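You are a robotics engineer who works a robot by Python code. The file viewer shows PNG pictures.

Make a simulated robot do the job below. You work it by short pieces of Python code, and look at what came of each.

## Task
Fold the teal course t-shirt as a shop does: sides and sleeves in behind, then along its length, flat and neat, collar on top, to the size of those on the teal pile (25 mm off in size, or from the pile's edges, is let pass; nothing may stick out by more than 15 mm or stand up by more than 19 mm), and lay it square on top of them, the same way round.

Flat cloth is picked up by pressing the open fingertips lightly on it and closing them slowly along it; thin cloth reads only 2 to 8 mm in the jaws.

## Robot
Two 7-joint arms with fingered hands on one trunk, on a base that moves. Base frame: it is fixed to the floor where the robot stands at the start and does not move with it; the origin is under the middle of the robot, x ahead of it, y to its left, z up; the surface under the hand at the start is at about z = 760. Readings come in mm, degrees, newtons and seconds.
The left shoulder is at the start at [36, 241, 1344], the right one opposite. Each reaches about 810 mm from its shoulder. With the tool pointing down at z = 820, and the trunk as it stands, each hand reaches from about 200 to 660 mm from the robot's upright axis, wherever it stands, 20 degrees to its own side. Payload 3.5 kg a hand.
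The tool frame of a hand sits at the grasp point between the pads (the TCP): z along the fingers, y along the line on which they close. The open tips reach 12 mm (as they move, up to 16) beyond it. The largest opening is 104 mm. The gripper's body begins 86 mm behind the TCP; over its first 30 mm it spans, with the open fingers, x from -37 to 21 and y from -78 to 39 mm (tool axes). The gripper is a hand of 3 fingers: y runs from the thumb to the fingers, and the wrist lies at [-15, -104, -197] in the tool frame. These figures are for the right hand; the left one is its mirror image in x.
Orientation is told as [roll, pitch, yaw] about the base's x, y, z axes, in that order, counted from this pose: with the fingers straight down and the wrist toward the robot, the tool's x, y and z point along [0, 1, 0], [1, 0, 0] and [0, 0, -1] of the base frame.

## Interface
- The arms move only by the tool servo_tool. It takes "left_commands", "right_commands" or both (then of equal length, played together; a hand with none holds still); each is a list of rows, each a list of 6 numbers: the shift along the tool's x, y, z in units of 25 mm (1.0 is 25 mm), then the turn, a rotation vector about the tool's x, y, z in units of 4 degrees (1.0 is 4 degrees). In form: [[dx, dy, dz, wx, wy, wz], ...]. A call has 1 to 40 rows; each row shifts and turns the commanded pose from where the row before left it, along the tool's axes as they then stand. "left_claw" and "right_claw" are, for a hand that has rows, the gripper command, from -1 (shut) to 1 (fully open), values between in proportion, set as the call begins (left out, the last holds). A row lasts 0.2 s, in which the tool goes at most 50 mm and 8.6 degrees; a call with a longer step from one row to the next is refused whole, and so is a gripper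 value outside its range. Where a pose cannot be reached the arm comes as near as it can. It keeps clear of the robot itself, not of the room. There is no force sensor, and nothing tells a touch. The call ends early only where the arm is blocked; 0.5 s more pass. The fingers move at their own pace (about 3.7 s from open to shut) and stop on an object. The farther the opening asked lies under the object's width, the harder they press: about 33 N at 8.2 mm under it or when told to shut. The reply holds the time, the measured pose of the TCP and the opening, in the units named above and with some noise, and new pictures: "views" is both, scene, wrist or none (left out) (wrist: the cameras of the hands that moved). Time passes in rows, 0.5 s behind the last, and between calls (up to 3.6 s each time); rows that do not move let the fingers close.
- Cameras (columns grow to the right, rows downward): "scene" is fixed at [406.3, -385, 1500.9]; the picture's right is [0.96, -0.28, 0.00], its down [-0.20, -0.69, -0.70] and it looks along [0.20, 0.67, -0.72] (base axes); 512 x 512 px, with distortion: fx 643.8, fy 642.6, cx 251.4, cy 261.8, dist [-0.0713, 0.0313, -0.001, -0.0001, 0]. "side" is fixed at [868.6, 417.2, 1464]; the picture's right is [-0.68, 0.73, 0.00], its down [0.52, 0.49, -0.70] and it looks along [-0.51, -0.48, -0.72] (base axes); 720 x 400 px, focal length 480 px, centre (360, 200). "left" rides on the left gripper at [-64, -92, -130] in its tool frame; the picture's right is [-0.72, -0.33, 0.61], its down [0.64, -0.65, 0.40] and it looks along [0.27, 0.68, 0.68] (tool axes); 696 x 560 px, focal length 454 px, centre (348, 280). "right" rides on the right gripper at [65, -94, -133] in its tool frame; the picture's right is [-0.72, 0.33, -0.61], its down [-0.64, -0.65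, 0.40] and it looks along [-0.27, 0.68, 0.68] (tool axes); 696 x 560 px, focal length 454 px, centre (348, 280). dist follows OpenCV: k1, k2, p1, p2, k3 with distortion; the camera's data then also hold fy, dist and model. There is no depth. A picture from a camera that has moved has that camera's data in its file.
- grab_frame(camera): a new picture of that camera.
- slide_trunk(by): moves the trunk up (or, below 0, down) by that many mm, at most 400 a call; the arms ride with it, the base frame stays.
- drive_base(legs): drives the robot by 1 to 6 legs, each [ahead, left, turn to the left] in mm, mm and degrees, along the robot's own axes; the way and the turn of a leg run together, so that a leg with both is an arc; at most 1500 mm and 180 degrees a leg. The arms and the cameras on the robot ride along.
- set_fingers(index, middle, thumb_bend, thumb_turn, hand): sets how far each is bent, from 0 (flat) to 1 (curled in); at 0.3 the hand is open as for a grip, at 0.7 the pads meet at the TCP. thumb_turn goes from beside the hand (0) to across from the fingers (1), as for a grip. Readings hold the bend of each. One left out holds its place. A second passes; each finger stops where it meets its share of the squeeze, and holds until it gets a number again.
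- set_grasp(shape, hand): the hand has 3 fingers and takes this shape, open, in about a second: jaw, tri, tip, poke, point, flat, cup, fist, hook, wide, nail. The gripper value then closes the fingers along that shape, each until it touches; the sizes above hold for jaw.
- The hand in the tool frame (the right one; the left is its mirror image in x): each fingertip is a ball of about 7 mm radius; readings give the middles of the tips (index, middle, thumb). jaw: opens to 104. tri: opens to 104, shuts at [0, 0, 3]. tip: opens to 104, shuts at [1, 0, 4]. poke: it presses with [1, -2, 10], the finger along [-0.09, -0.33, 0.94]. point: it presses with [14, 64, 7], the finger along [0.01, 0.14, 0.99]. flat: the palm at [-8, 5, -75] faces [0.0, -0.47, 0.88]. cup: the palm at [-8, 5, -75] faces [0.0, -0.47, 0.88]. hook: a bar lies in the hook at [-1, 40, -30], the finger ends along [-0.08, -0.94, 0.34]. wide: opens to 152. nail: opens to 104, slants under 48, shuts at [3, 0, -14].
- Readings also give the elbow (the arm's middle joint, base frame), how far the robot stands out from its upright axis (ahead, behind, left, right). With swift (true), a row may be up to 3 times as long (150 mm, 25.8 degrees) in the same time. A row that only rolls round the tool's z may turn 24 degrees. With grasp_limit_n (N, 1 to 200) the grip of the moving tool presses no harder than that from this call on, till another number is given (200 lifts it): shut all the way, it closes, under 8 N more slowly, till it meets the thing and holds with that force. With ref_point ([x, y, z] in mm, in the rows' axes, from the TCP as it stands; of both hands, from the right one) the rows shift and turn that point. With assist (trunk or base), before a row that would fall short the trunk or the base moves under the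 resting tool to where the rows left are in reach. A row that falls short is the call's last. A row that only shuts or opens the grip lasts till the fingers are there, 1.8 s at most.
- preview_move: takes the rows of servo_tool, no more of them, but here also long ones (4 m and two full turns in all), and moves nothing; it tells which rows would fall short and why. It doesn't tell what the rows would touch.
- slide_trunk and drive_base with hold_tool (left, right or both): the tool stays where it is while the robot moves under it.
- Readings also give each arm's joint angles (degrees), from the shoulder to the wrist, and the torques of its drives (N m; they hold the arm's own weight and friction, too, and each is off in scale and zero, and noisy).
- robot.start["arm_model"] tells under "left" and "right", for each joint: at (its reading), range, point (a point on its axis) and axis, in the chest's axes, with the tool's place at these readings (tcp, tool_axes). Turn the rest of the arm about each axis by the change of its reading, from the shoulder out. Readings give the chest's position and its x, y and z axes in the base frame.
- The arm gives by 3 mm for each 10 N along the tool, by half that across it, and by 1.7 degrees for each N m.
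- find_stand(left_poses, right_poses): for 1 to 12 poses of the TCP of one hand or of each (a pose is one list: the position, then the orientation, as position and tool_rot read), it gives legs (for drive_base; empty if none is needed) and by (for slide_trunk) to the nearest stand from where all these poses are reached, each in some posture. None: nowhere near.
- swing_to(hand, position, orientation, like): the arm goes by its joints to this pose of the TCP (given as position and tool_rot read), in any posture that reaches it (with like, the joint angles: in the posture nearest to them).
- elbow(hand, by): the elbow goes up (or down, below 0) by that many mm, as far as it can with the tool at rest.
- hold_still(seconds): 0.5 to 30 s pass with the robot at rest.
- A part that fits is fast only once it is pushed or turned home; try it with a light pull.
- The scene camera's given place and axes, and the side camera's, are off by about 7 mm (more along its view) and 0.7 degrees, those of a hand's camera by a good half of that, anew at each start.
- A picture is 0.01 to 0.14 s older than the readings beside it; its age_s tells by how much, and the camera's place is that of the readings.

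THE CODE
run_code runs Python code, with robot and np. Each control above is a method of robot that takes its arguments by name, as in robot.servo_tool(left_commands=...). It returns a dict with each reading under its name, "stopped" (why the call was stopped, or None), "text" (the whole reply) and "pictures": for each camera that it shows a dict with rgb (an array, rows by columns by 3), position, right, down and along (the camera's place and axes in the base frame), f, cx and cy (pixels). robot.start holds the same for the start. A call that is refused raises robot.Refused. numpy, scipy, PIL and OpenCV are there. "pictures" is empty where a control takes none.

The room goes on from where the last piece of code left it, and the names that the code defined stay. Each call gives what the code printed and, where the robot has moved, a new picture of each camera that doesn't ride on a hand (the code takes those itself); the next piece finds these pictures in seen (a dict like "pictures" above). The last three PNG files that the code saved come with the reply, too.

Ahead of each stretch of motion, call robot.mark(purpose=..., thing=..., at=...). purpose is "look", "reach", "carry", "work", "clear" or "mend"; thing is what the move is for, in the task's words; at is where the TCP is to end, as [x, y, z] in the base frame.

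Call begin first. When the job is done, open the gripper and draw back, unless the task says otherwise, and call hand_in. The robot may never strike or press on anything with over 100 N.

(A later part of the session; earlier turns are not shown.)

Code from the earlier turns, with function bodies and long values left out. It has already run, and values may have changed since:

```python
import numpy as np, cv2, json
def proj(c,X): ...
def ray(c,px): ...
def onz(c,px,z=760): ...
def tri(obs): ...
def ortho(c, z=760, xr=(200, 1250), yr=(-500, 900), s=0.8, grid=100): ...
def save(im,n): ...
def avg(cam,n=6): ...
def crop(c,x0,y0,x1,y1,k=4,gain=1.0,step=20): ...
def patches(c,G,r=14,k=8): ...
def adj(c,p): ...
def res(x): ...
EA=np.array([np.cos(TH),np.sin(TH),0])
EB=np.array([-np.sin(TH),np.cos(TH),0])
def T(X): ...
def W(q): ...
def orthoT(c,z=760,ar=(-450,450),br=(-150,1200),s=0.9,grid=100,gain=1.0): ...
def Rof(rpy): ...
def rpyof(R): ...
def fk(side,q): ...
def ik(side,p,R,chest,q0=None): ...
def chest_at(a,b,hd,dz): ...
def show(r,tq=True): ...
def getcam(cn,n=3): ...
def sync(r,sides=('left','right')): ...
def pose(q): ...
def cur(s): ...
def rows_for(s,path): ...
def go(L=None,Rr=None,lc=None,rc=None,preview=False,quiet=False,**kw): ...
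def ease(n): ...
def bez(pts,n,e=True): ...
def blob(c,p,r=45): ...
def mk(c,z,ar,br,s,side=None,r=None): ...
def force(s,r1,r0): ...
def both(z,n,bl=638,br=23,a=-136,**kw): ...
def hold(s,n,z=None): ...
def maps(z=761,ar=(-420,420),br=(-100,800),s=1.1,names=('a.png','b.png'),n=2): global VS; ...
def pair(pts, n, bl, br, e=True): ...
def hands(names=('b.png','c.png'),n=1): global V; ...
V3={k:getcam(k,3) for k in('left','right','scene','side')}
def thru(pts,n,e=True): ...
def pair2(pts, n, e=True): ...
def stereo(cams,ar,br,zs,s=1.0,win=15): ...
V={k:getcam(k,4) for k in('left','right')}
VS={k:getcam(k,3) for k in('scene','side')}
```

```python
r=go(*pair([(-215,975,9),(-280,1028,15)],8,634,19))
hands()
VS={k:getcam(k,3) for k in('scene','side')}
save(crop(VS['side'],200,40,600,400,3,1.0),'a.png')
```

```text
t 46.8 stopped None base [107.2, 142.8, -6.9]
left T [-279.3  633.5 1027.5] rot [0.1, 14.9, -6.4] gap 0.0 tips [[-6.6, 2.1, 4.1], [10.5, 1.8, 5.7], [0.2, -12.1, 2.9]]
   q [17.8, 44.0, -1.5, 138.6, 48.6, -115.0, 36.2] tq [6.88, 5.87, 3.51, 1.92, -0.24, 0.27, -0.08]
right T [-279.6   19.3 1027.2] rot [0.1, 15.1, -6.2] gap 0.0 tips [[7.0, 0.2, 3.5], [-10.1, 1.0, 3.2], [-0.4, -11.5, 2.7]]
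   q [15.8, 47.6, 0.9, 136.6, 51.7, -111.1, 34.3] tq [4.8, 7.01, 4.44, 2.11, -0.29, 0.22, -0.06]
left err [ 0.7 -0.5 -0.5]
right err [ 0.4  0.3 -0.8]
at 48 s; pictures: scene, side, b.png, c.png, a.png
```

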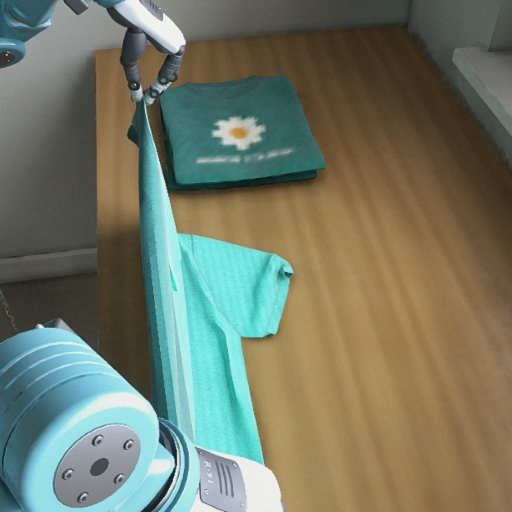

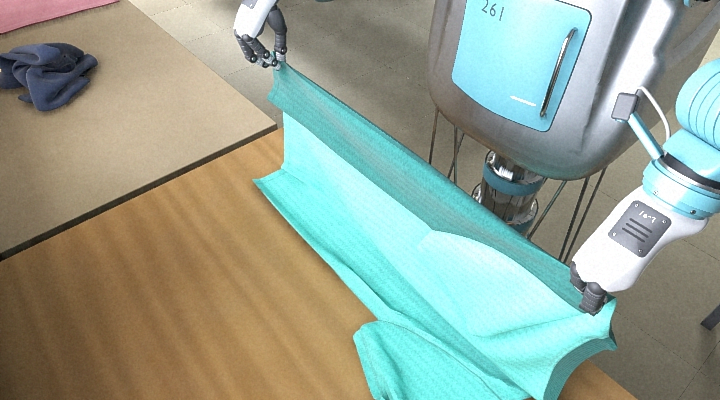

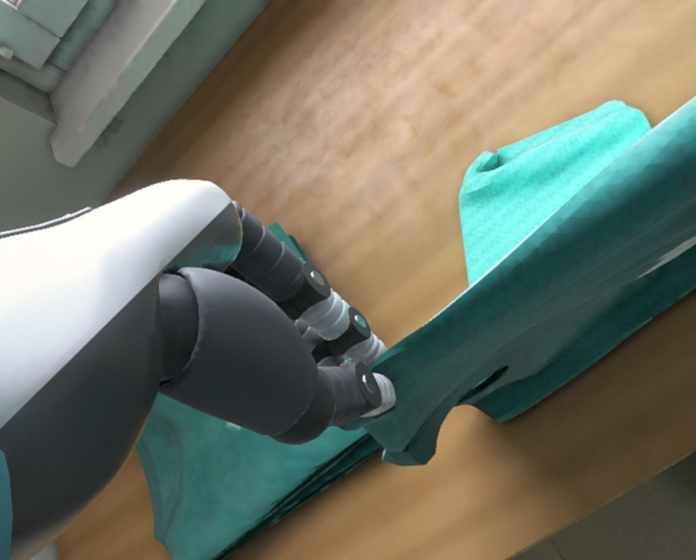

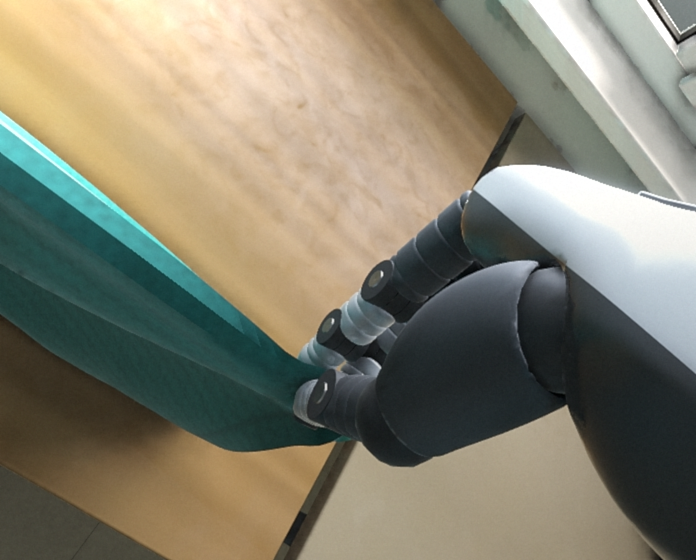

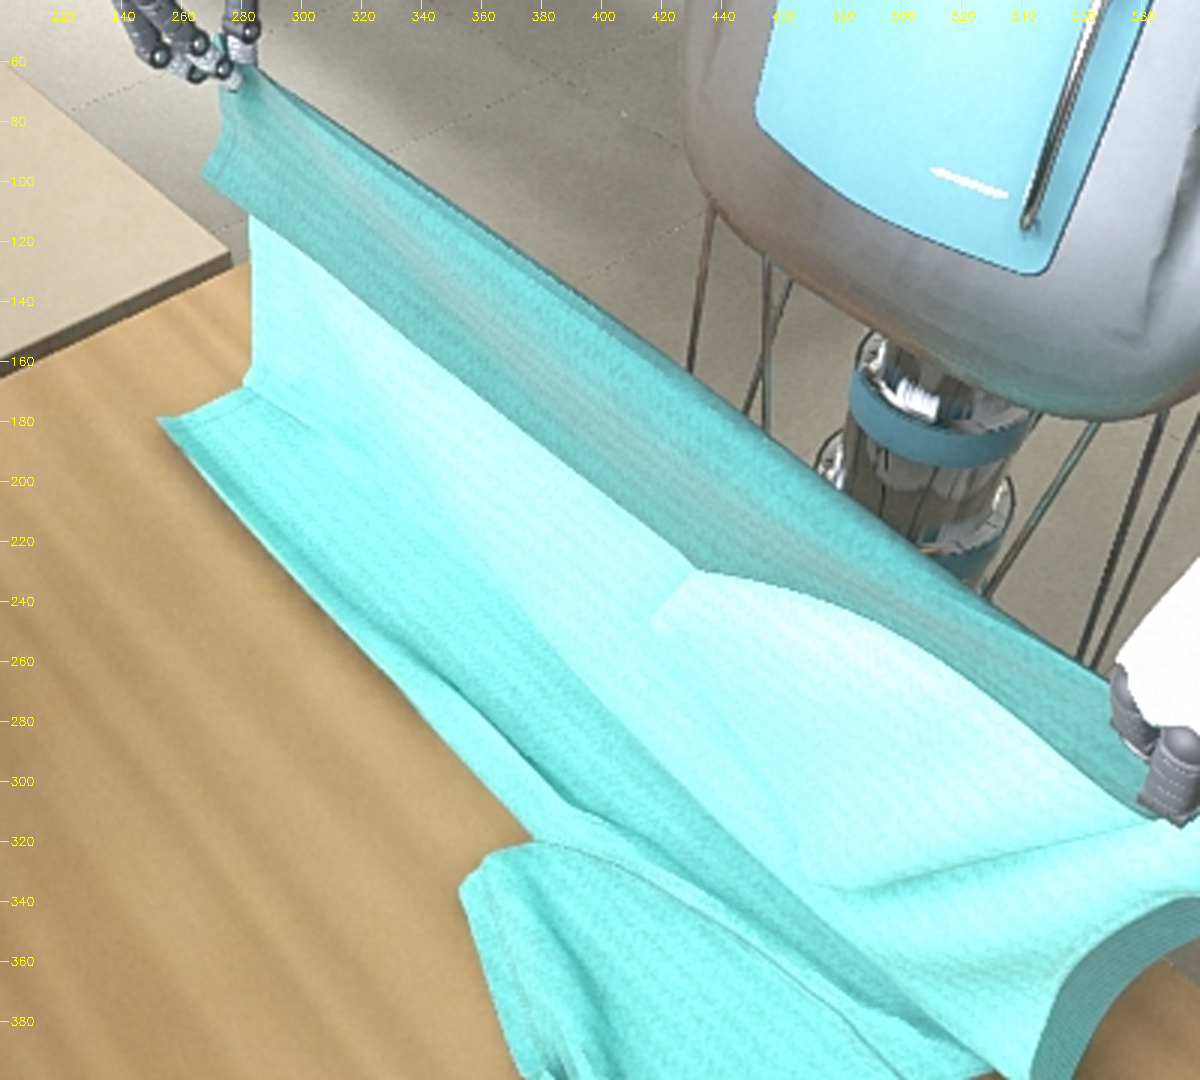

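```python
V6={k:getcam(k,5) for k in('left','right','scene','side')}
save(np.vstack([orthoT(V6['scene'],764,(-350,50),(-50,750),1.4,50,0.9),orthoT(V6['side'],764,(-350,50),(-50,750),1.4,50,0.8)]),'a.png')
save(np.hstack([crop(V6['scene'],130,200,320,390,4,0.8),crop(V6['left'],440,80,630,270,4,0.8)]),'b.png')
for n,ob in [('tip hook',[('scene',(293,272)),('left',(484,151))]),('cuff low',[('scene',(276,333)),('left',(613,100)),('side',(353,335))]),('pit',[('scene',(241,337)),('side',(377,320))]),('far sleeve tip',[('scene',(175,290)),('side',(468,335))])]:
    X,e=tri([(V6[k],p) for k,p in ob]);print(n,T(X),e)
def onb(c,px,b):
    d=ray(c,px);t=(b-T(c['position'])[1])/(d@EB);return T(c['position']+t*d)
print('near hem corner',onb(V6['side'],(252,179),-3),'far hem corner',onb(V6['side'],(267,98),-3),'L corner',onb(V6['side'],(281,168),-3))
print('far pit',onb(V6['side'],(431,230),413),'far cuff low',onb(V6['side'],(416,247),394))
```

```text
tip hook [-84.  511.1 763.7] [array([-1. ,  0.8]), array([-1.7, -1. ])]
cuff low [-132.9  403.3  758.8] [array([-1., -0.]), array([ 0.7, -1.6]), array([-0.1,  0.8])]
pit [-182.2  406.3  756.4] [array([0.1, 0. ]), array([ 0.1, -0. ])]
far sleeve tip [-271.4  518.9  753.9] [array([-2.7, -1.2]), array([-2.7,  1.1])]
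near hem corner [-198.4   -3.   768.7] far hem corner [-263.6   -3.   939.8] L corner [-269.3   -3.   757.7]
far pit [-278.1  413.   916.7] far cuff low [-272.1  394.   862.8]
at 53 s; pictures: a.png, b.png
```

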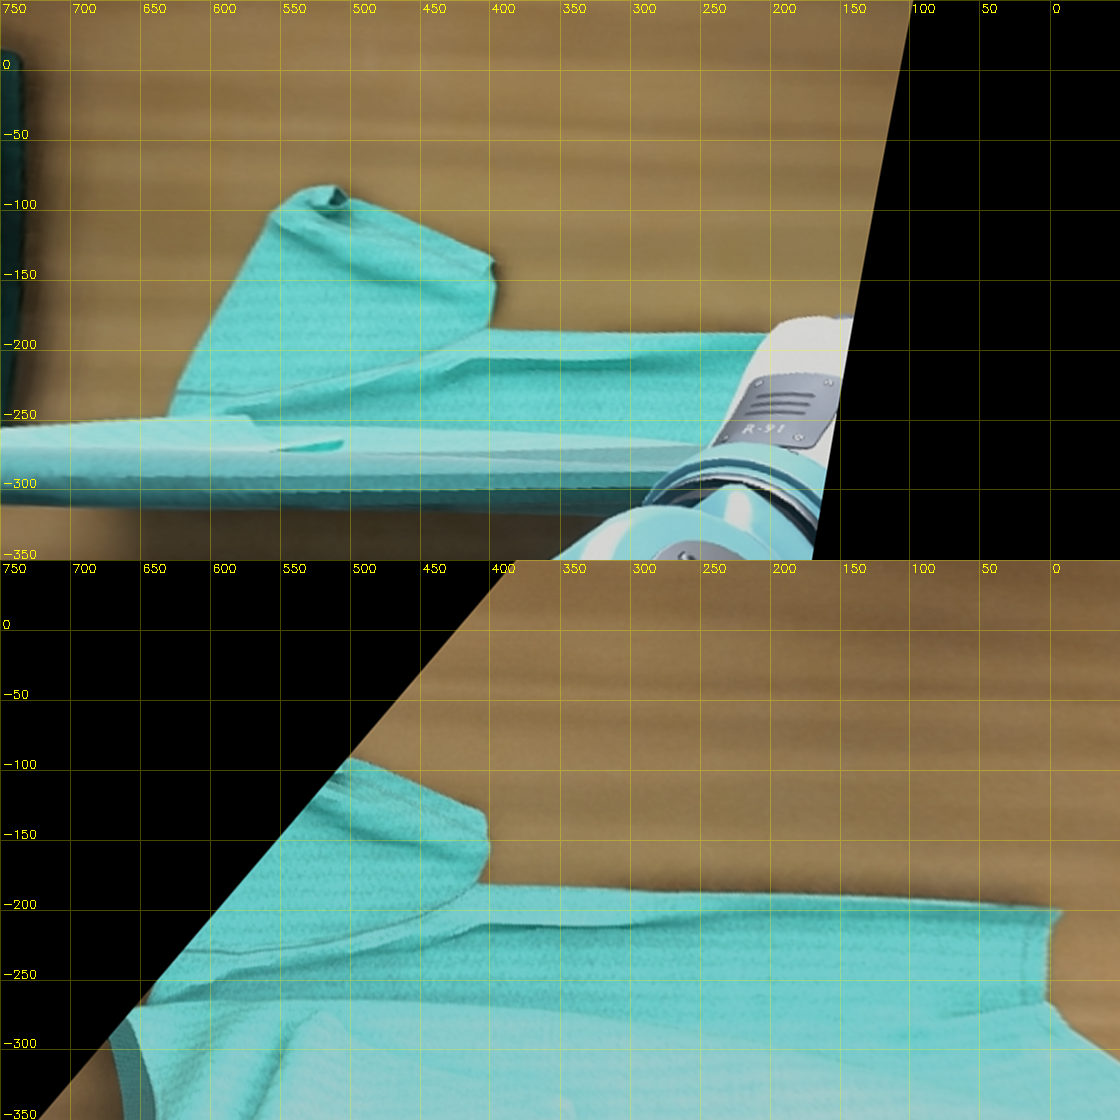

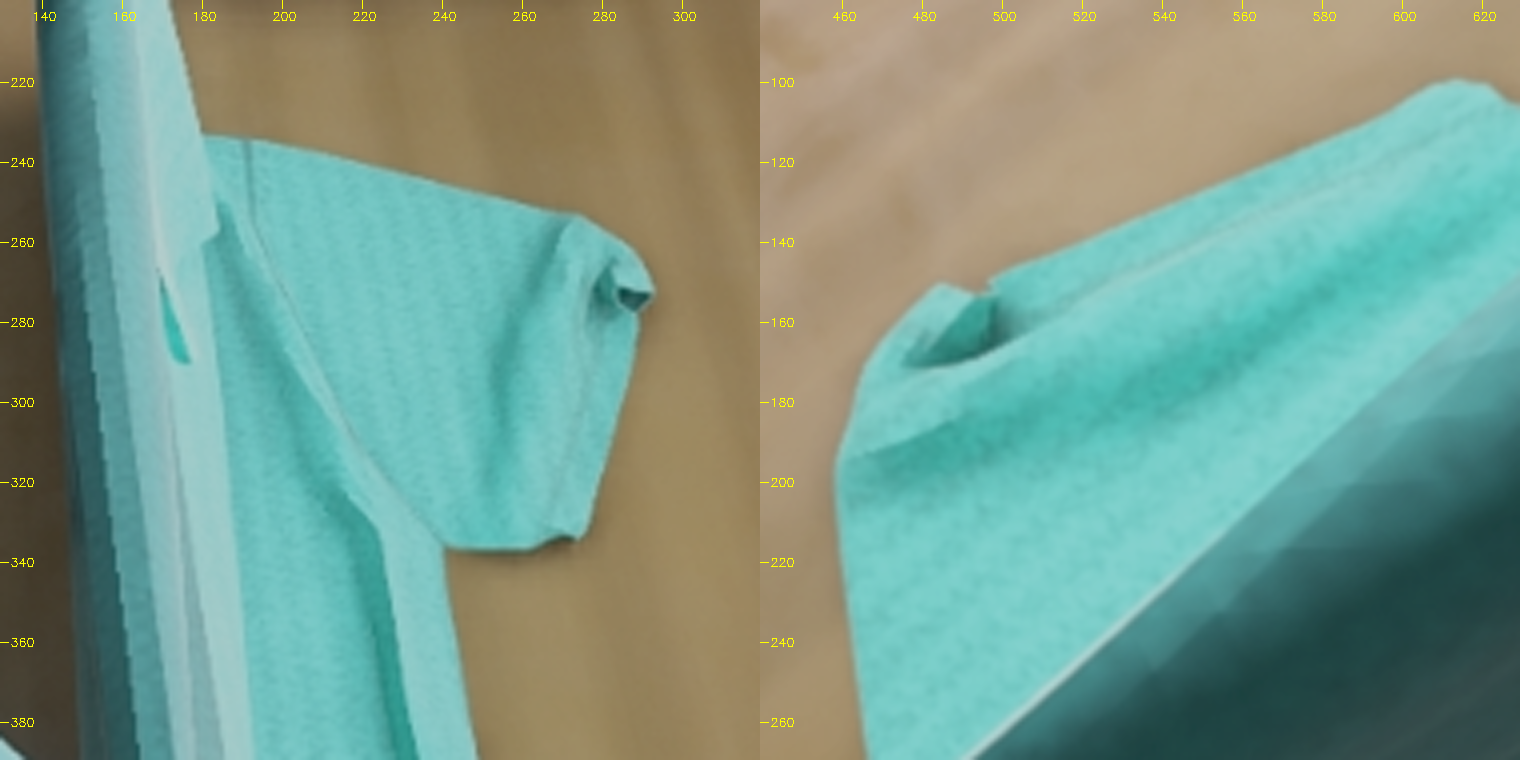

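```python
Lp,Rp=pair2([(-264,1008,15,634,19),(-217,935,15,634,19),(-166,860,16,633.5,19.5),(-100,801,18,633,20),(-39,781,20,632,21)],19)
Lx=thru([Lp[-1],[-36,632,787,0,20,0],[-14,632,802,0,18,0],[-10,632,840,0,10,0]],6);Rx=Lx.copy();Rx[:,1]=21
x=go(np.vstack([Lp,Lx]),np.vstack([Rp,Rx]),preview=True)
if 'every row' in x['text']:
    r=go(Lp,Rp)
    maps(765,(-400,150),(-80,780),1.3)
    V={k:getcam(k,1) for k in('left','right')}
    save(np.hstack([V['left']['rgb'],V['right']['rgb']]),'c.png')
```

```text
left hand would fall short: row 21 (row 21: the arm is stretched; short by 8.0 mm and 0.0 degrees; another posture of the arm reaches the last pose; with assist the robot looks for a place from which the rows are in reach)
right hand would fall short: row 19, 21 (row 19: the arm is stretched; short by 4.0 mm and 0.0 degrees; another posture of the arm reaches the last pose; with assist the robot looks for a place from which the rows are in reach)
left fingertips at the last pose, as now bent (base frame): [[752.0, 361.0, 835.0], [750.0, 378.0, 835.0], [739.0, 368.0, 838.0]]
right fingertips at the last pose, as now bent (base frame): [[685.0, -233.0, 835.0], [683.0, -250.0, 836.0], [671.0, -238.0, 838.0]]
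at 53 s; pictures: scene, side
```

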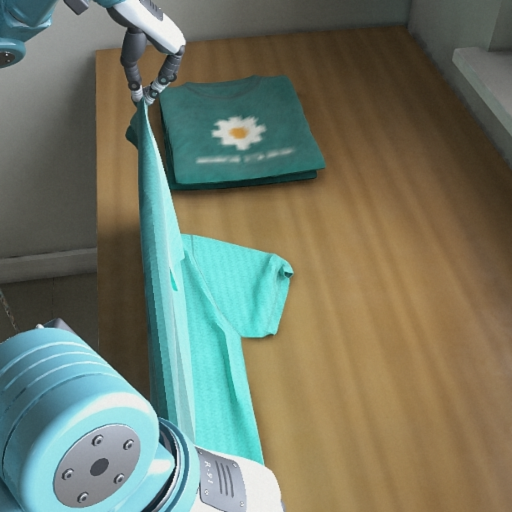

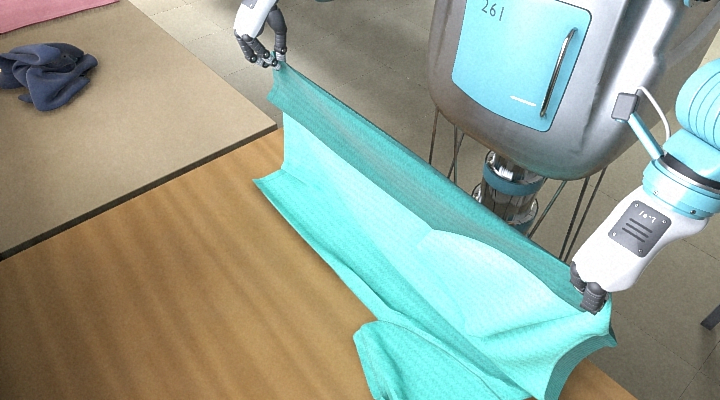

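```python
Lp,Rp=pair2([(-264,1008,15,634,19),(-217,935,15,634,19),(-166,860,15,633.5,19.5),(-100,801,15,633,20),(-39,781,14,632,21)],19)
Lx=thru([Lp[-1],[-36,632,787,0,13,0],[-14,632,802,0,8,0],[-10,632,840,0,4,0]],6);Rx=Lx.copy();Rx[:,1]=21
x=go(np.vstack([Lp,Lx]),np.vstack([Rp,Rx]),preview=True)
if 'every row' in x['text']:
    r=go(Lp,Rp)
    maps(765,(-400,150),(-80,780),1.3)
    V={k:getcam(k,1) for k in('left','right')}
    save(np.hstack([V['left']['rgb'],V['right']['rgb']]),'c.png')
```

```text
every row is in reach
left fingertips at the last pose, as now bent (base frame): [[753.0, 361.0, 835.0], [750.0, 378.0, 835.0], [739.0, 368.0, 837.0]]
right fingertips at the last pose, as now bent (base frame): [[685.0, -233.0, 835.0], [683.0, -250.0, 836.0], [671.0, -238.0, 836.0]]
t 57.1 stopped None base [107.1, 142.8, -6.9]
left T [-39.2 631.9 780.7] rot [-0.2, 14.3, -6.4] gap 0.0 tips [[-6.6, 2.1, 4.1], [11.4, -1.4, 4.0], [-0.3, -11.8, 3.1]]
   q [47.9, 18.0, -30.3, 40.8, 31.4, -55.3, 5.8] tq [12.64, 2.61, 1.95, 4.47, -0.2, 0.51, 0.02]
right T [-39.3  21.5 780.4] rot [0.1, 14.2, -6.2] gap 0.0 tips [[7.0, 0.2, 3.5], [-10.1, 1.0, 3.2], [-0.4, -11.5, 2.7]]
   q [49.2, 17.6, -27.8, 36.9, 31.9, -54.0, 1.1] tq [10.26, 1.92, 2.13, 4.57, -0.1, 0.43, -0.09]
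left err [-0.2 -0.1 -0.3]
right err [-0.3  0.5 -0.6]
at 57 s; pictures: scene, side, a.png, b.png, c.png
```

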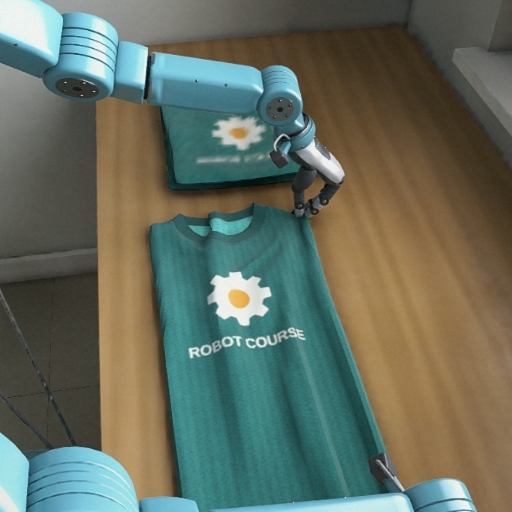

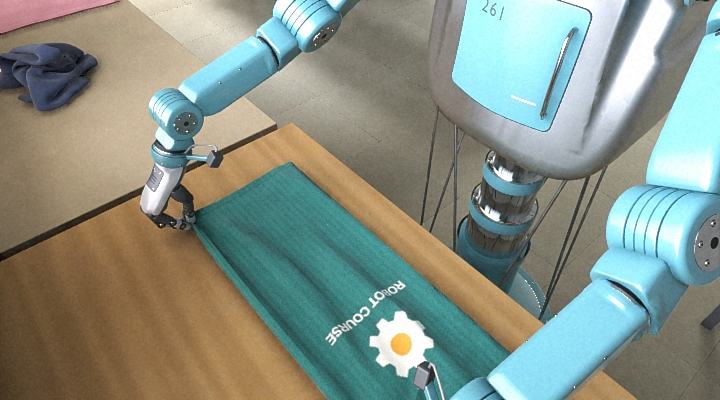

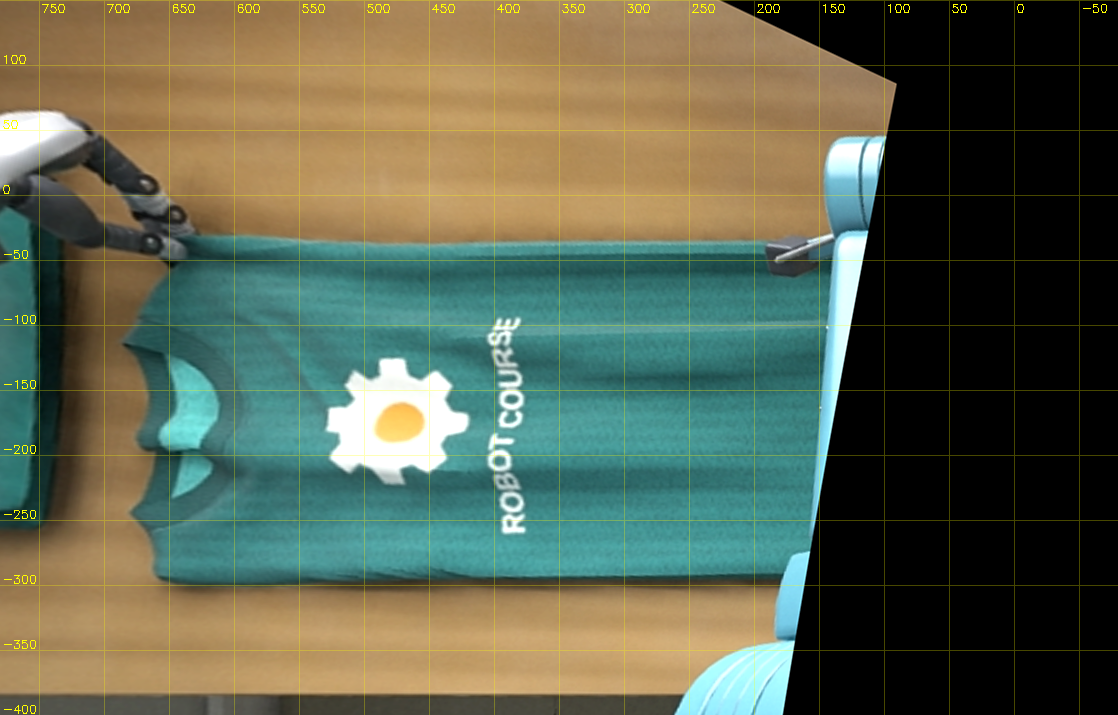

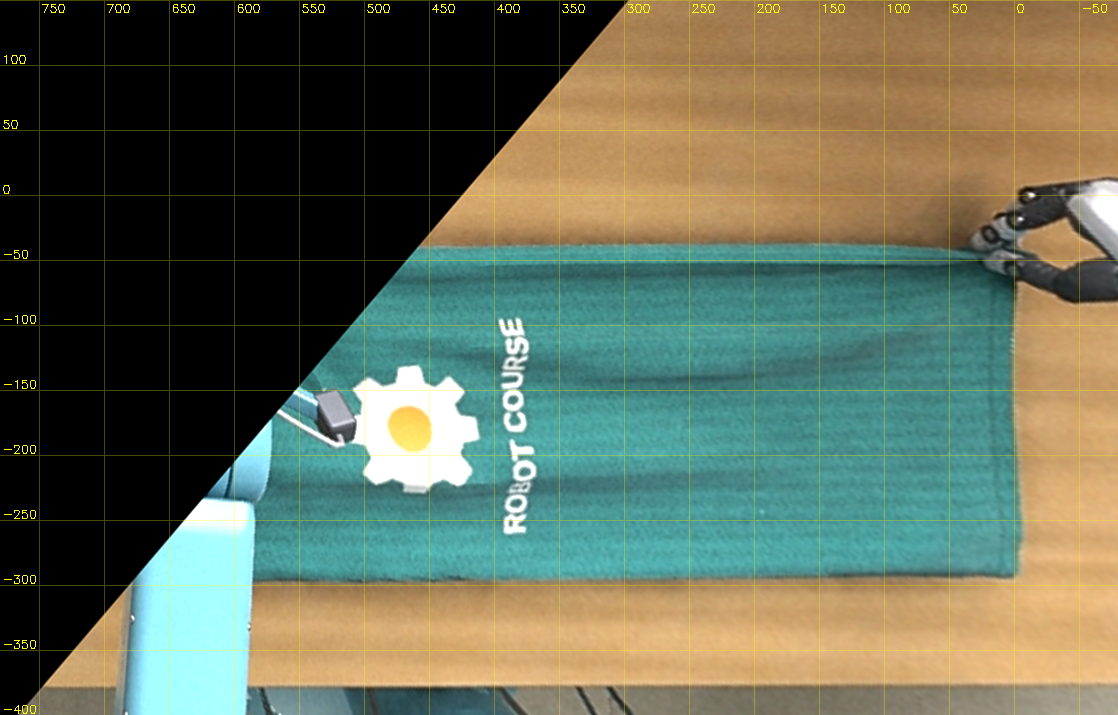

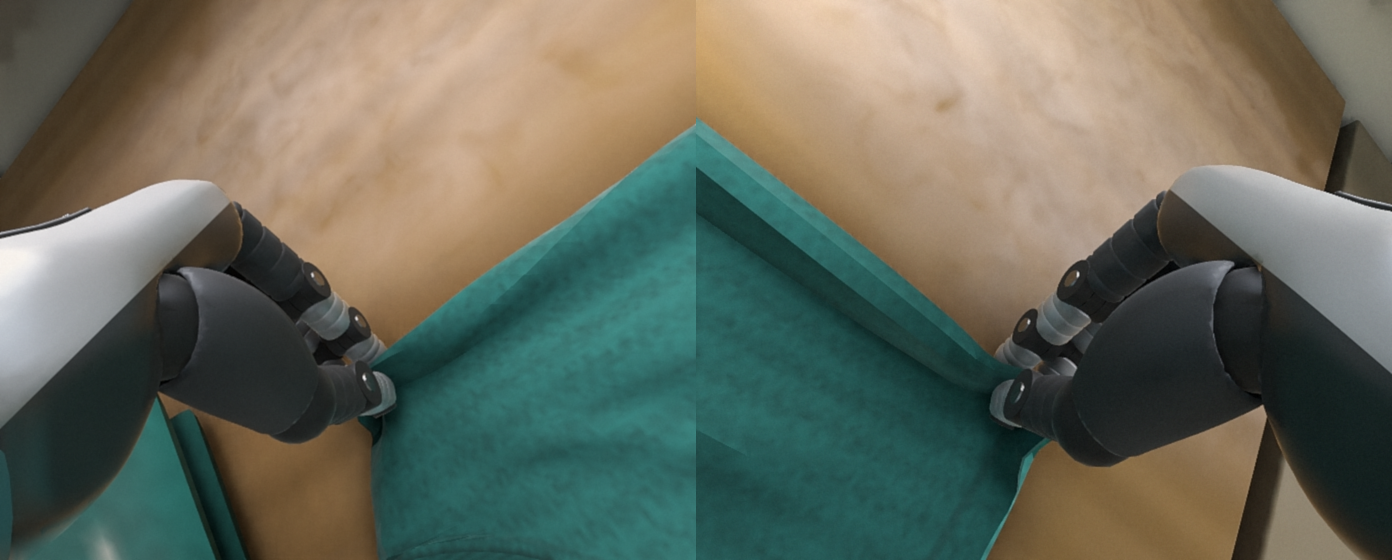

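```python
Lp=bez([cur('left'),[-19,633,780,0,9,0]],4);Rp=bez([cur('right'),[-32,21,780,0,11,0]],4)
go(Lp,Rp,preview=True)
r=go(Lp,Rp)
maps(768,(-400,150),(-80,780),1.3)
V={k:getcam(k,1) for k in('left','right')}
save(np.hstack([V['left']['rgb'],V['right']['rgb']]),'c.png')
```

```text
every row is in reach
left fingertips at the last pose, as now bent (base frame): [[743.0, 363.0, 775.0], [741.0, 380.0, 775.0], [730.0, 370.0, 778.0]]
right fingertips at the last pose, as now bent (base frame): [[663.0, -230.0, 775.0], [661.0, -247.0, 776.0], [649.0, -236.0, 778.0]]
t 58.4 stopped None base [107.1, 142.8, -6.9]
left T [-18.8 632.5 779.6] rot [-0.2, 9.0, -6.5] gap 0.0 tips [[-6.6, 2.1, 4.1], [11.4, -1.4, 4.0], [-0.3, -11.8, 3.1]]
   q [48.6, 17.0, -29.8, 37.6, 30.8, -48.2, 4.7] tq [12.73, 2.89, 1.9, 4.28, -0.16, 0.62, 0.03]
right T [-32.   21.7 779.2] rot [0.1, 11.0, -6.3] gap 0.0 tips [[7.0, 0.2, 3.5], [-10.1, 1.0, 3.2], [-0.4, -11.5, 2.7]]
   q [47.8, 18.0, -27.5, 38.7, 31.2, -51.0, 1.9] tq [10.02, 2.3, 2.06, 4.83, -0.02, 0.39, -0.05]
left err [ 0.2 -0.5 -0.4]
right err [-0.   0.7 -0.8]
at 59 s; pictures: scene, side, a.png, b.png, c.png
```

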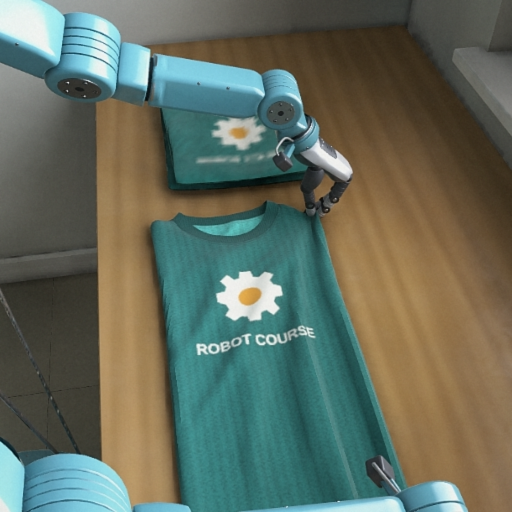

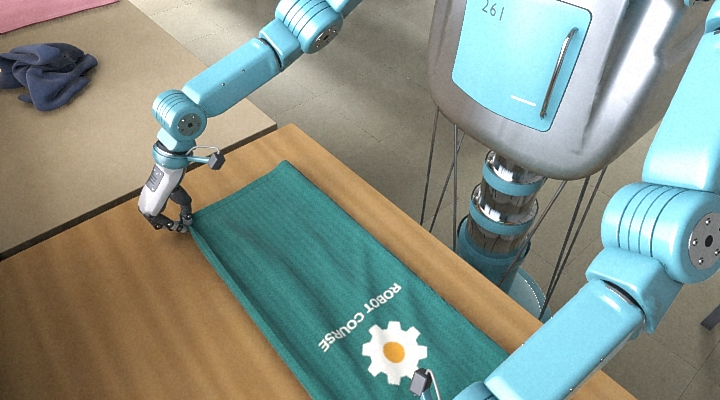

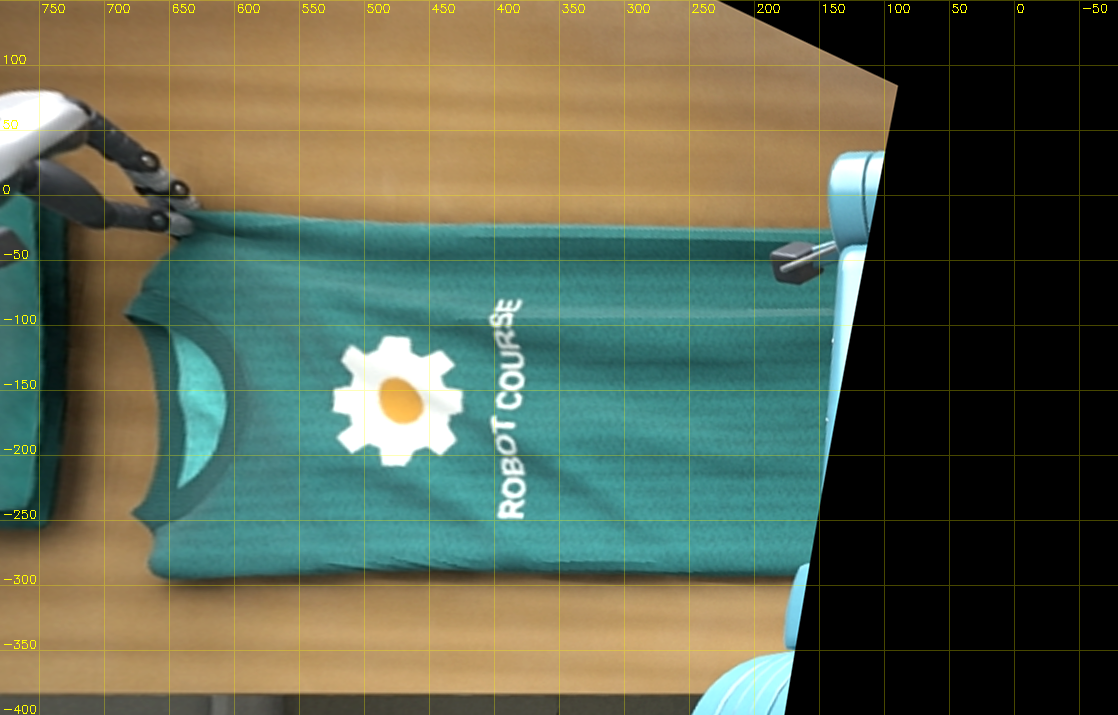

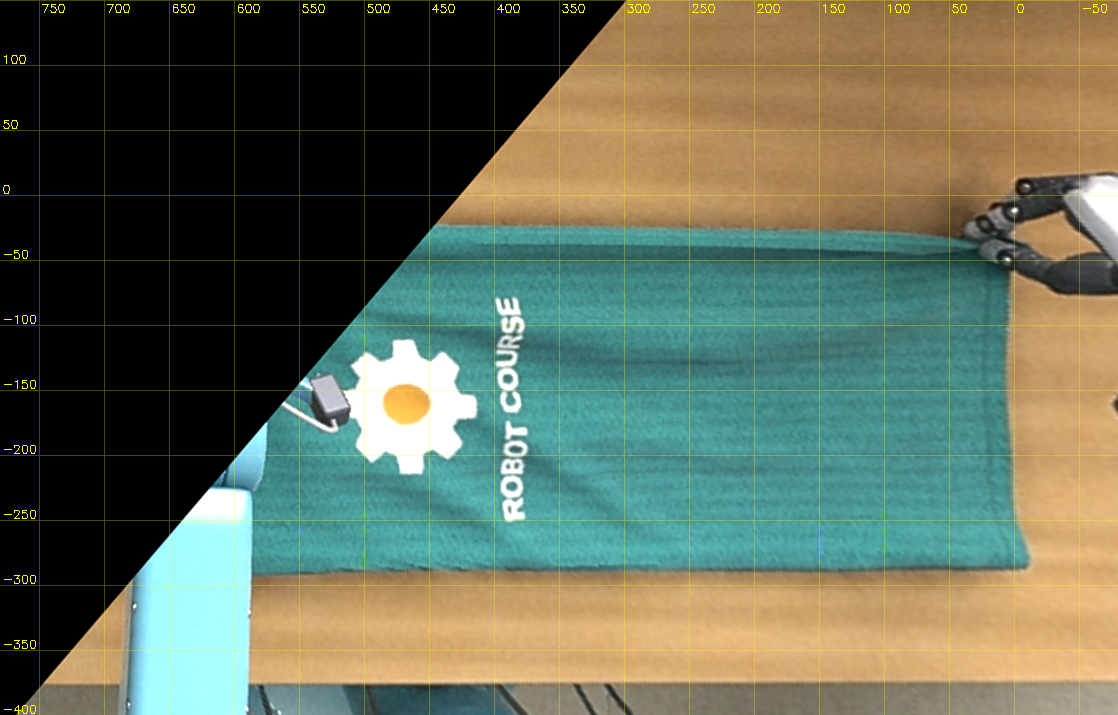

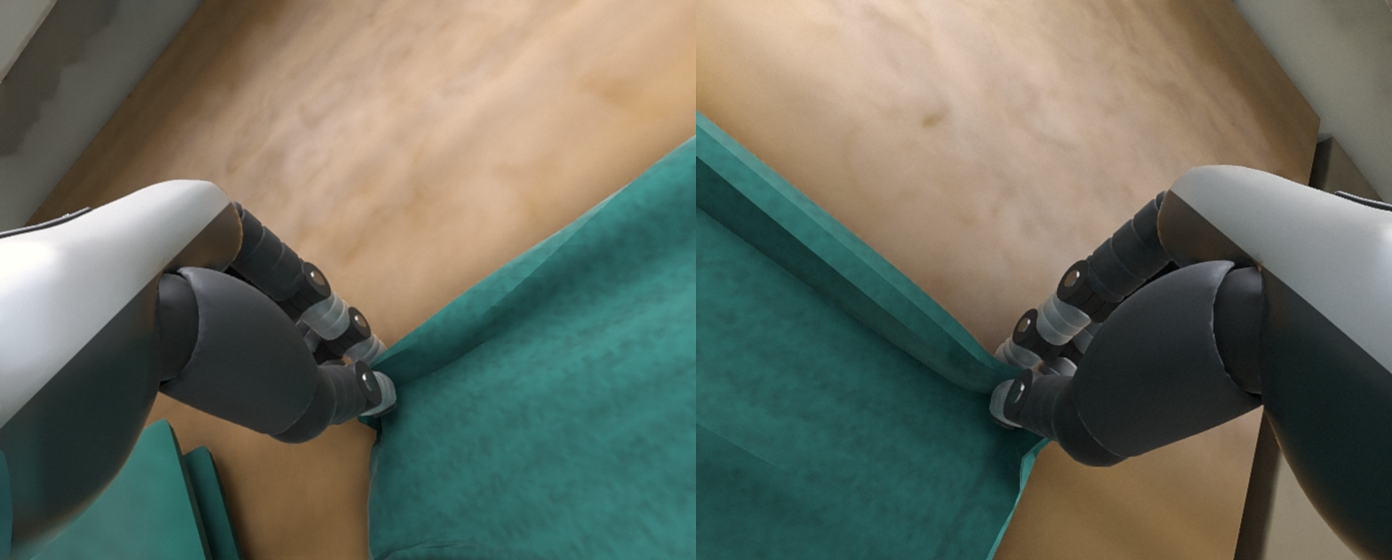

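```python
robot.mark(purpose='clear',thing='teal course t-shirt, far fold',at=list(W([0,633,860])))
def rel(s,b):
    q=cur(s);a=q[0]
    p1=bez([q,[a+3,b,786,0,q[4]-3,0]],6,False)
    p2=thru([p1[-1],[a+20,b,799,0,2,0],[a+22,b,860,0,0,0]],6)
    return np.vstack([p1,p2])
Lp,Rp=rel('left',633),rel('right',21)
x=go(Lp,Rp,preview=True)
if 'every row' in x['text']:
    r=go(Lp,Rp,38,38)
    maps(770,(-400,150),(-80,780),1.3)
    V={k:getcam(k,1) for k in('left','right')}
    save(np.hstack([V['left']['rgb'],V['right']['rgb']]),'c.png')
```

```text
every row is in reach
left fingertips at the last pose, as now bent (base frame): [[766.0, 361.0, 855.0], [764.0, 378.0, 856.0], [753.0, 367.0, 856.0]]
right fingertips at the last pose, as now bent (base frame): [[685.0, -233.0, 855.0], [683.0, -250.0, 856.0], [671.0, -238.0, 856.0]]
t 61.3 stopped None base [107.1, 142.8, -6.9]
left T [  2.8 633.1 859.6] rot [0.1, 0.3, -6.3] gap 38.7 tips [[-5.6, 25.9, 4.1], [11.4, 27.3, 3.2], [0.4, -27.2, 1.9]]
   q [44.1, 23.5, -27.6, 61.2, 26.8, -55.8, 13.0] tq [13.05, 3.04, 2.88, 4.24, 0.04, 0.52, -0.03]
right T [-10.3  21.6 859.2] rot [-0.3, 0.3, -6.3] gap 39.9 tips [[5.5, 26.3, 3.7], [-10.6, 26.2, 3.9], [0.1, -27.1, 2.6]]
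   q [41.5, 24.7, -24.8, 64.2, 27.2, -56.7, 10.6] tq [9.53, 3.58, 3.86, 5.55, 0.11, 0.43, 0.01]
left err [-0.2  0.1 -0.4]
right err [-0.3  0.6 -0.8]
at 61 s; pictures: scene, side, a.png, b.png, c.png
```

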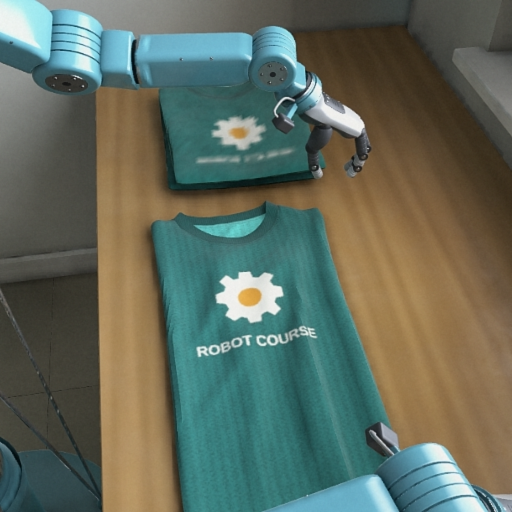

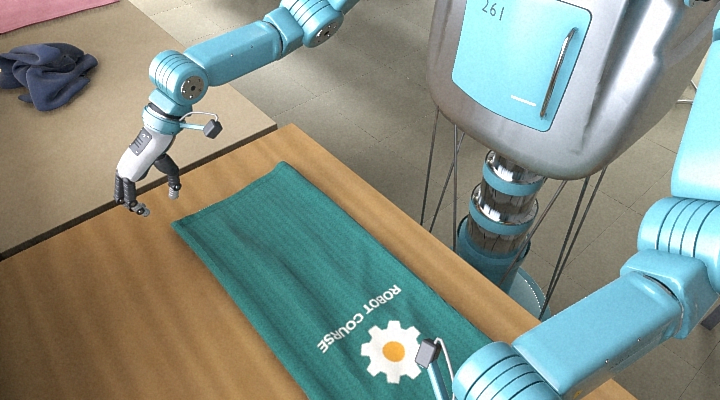

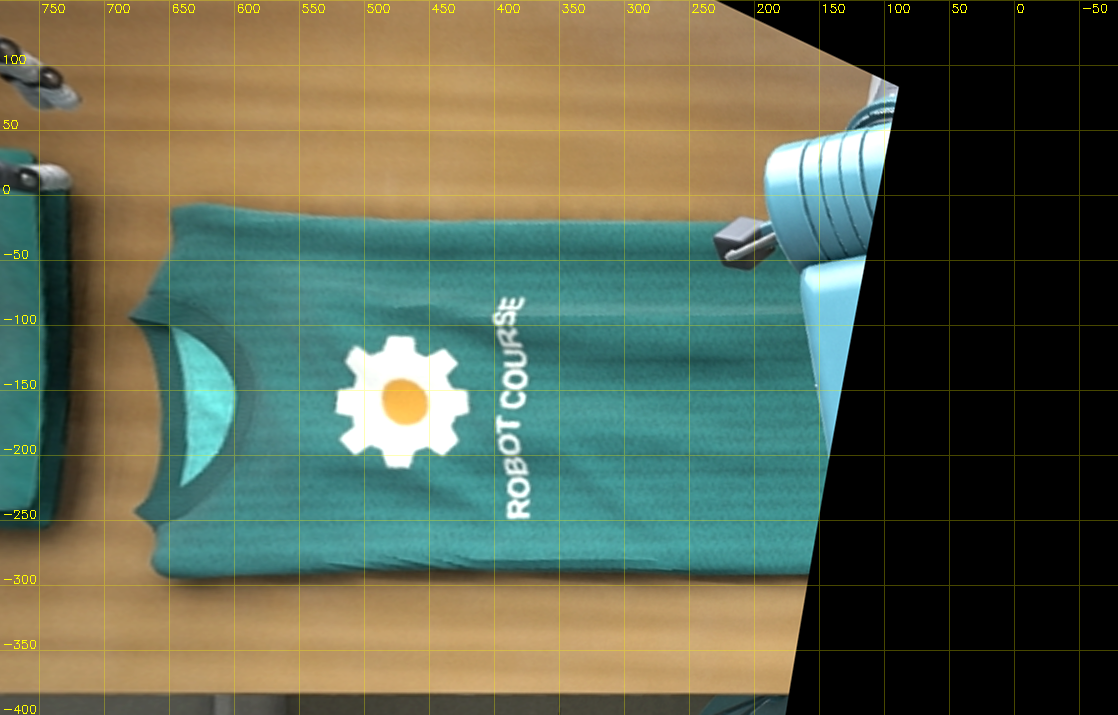

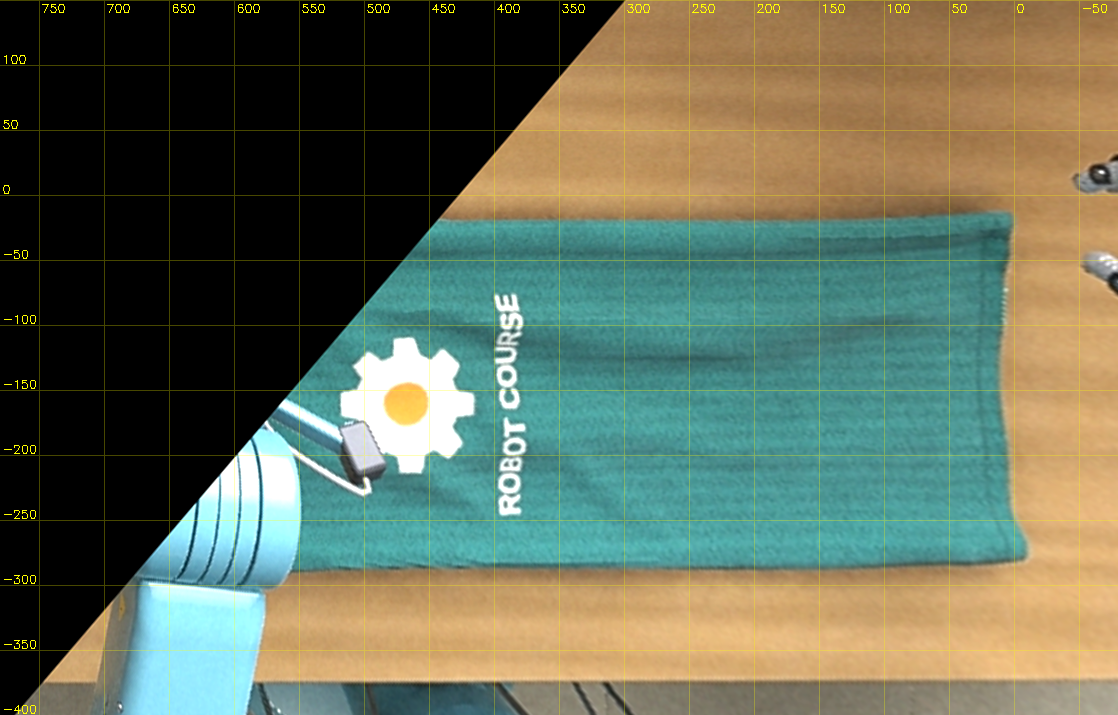

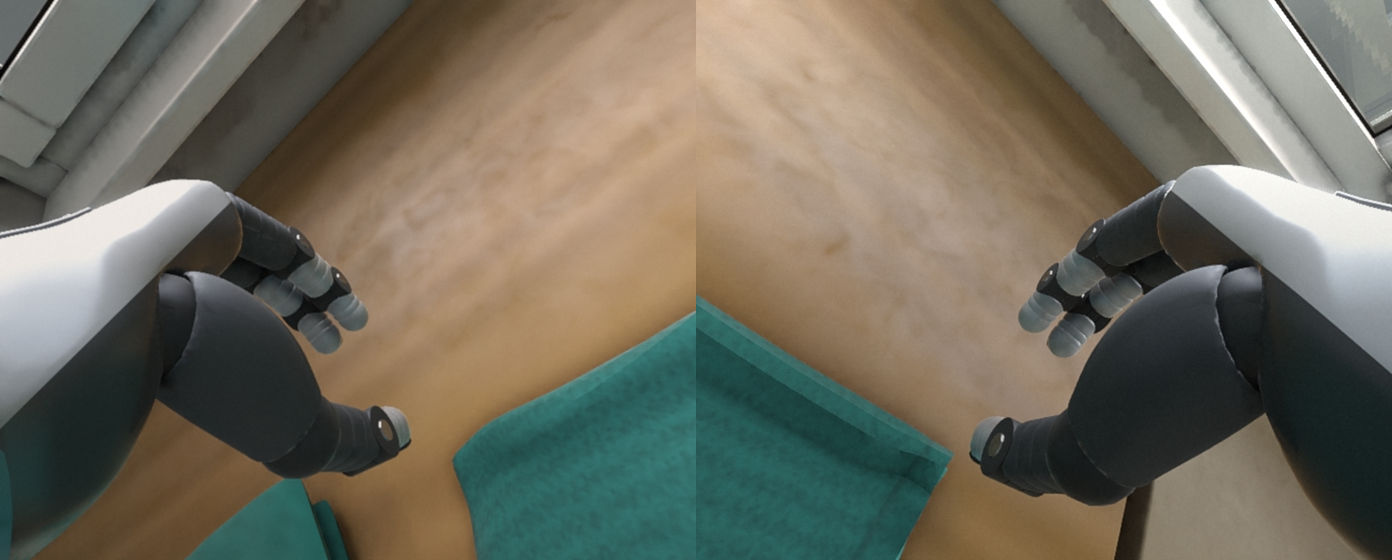

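```python
V7={k:getcam(k,5) for k in('left','right','scene','side')}
S=V7['scene']
print('skirting',[T(onz(S,p,0)) for p in[(5,283),(50,279),(95,273)]])
save(crop(V3['scene'],0,0,256,330,3,1.8),'a.png')
save(crop(V6['left'],110,200,400,560,3,1.4),'b.png')
save(crop(V7['side'],400,0,680,340,3,1.1),'c.png')
def ona(c,px,a):
    d=ray(c,px);t=(a-T(c['position'])[0])/(d@EA);return T(c['position']+t*d)
print(T(V7['side']['position']),T(S['position']),T([107.1,142.8,0]))
```

```text
skirting [array([-794.9, 1313.6,    0. ]), array([-653.6, 1306.7,    0. ]), array([-511.6, 1308.5,    0. ])]
[ 100.8  695.3 1460.7] [-268.8 -153.  1498.7] [-625.7  337.     0. ]
at 61 s; pictures: a.png, b.png, c.png
```

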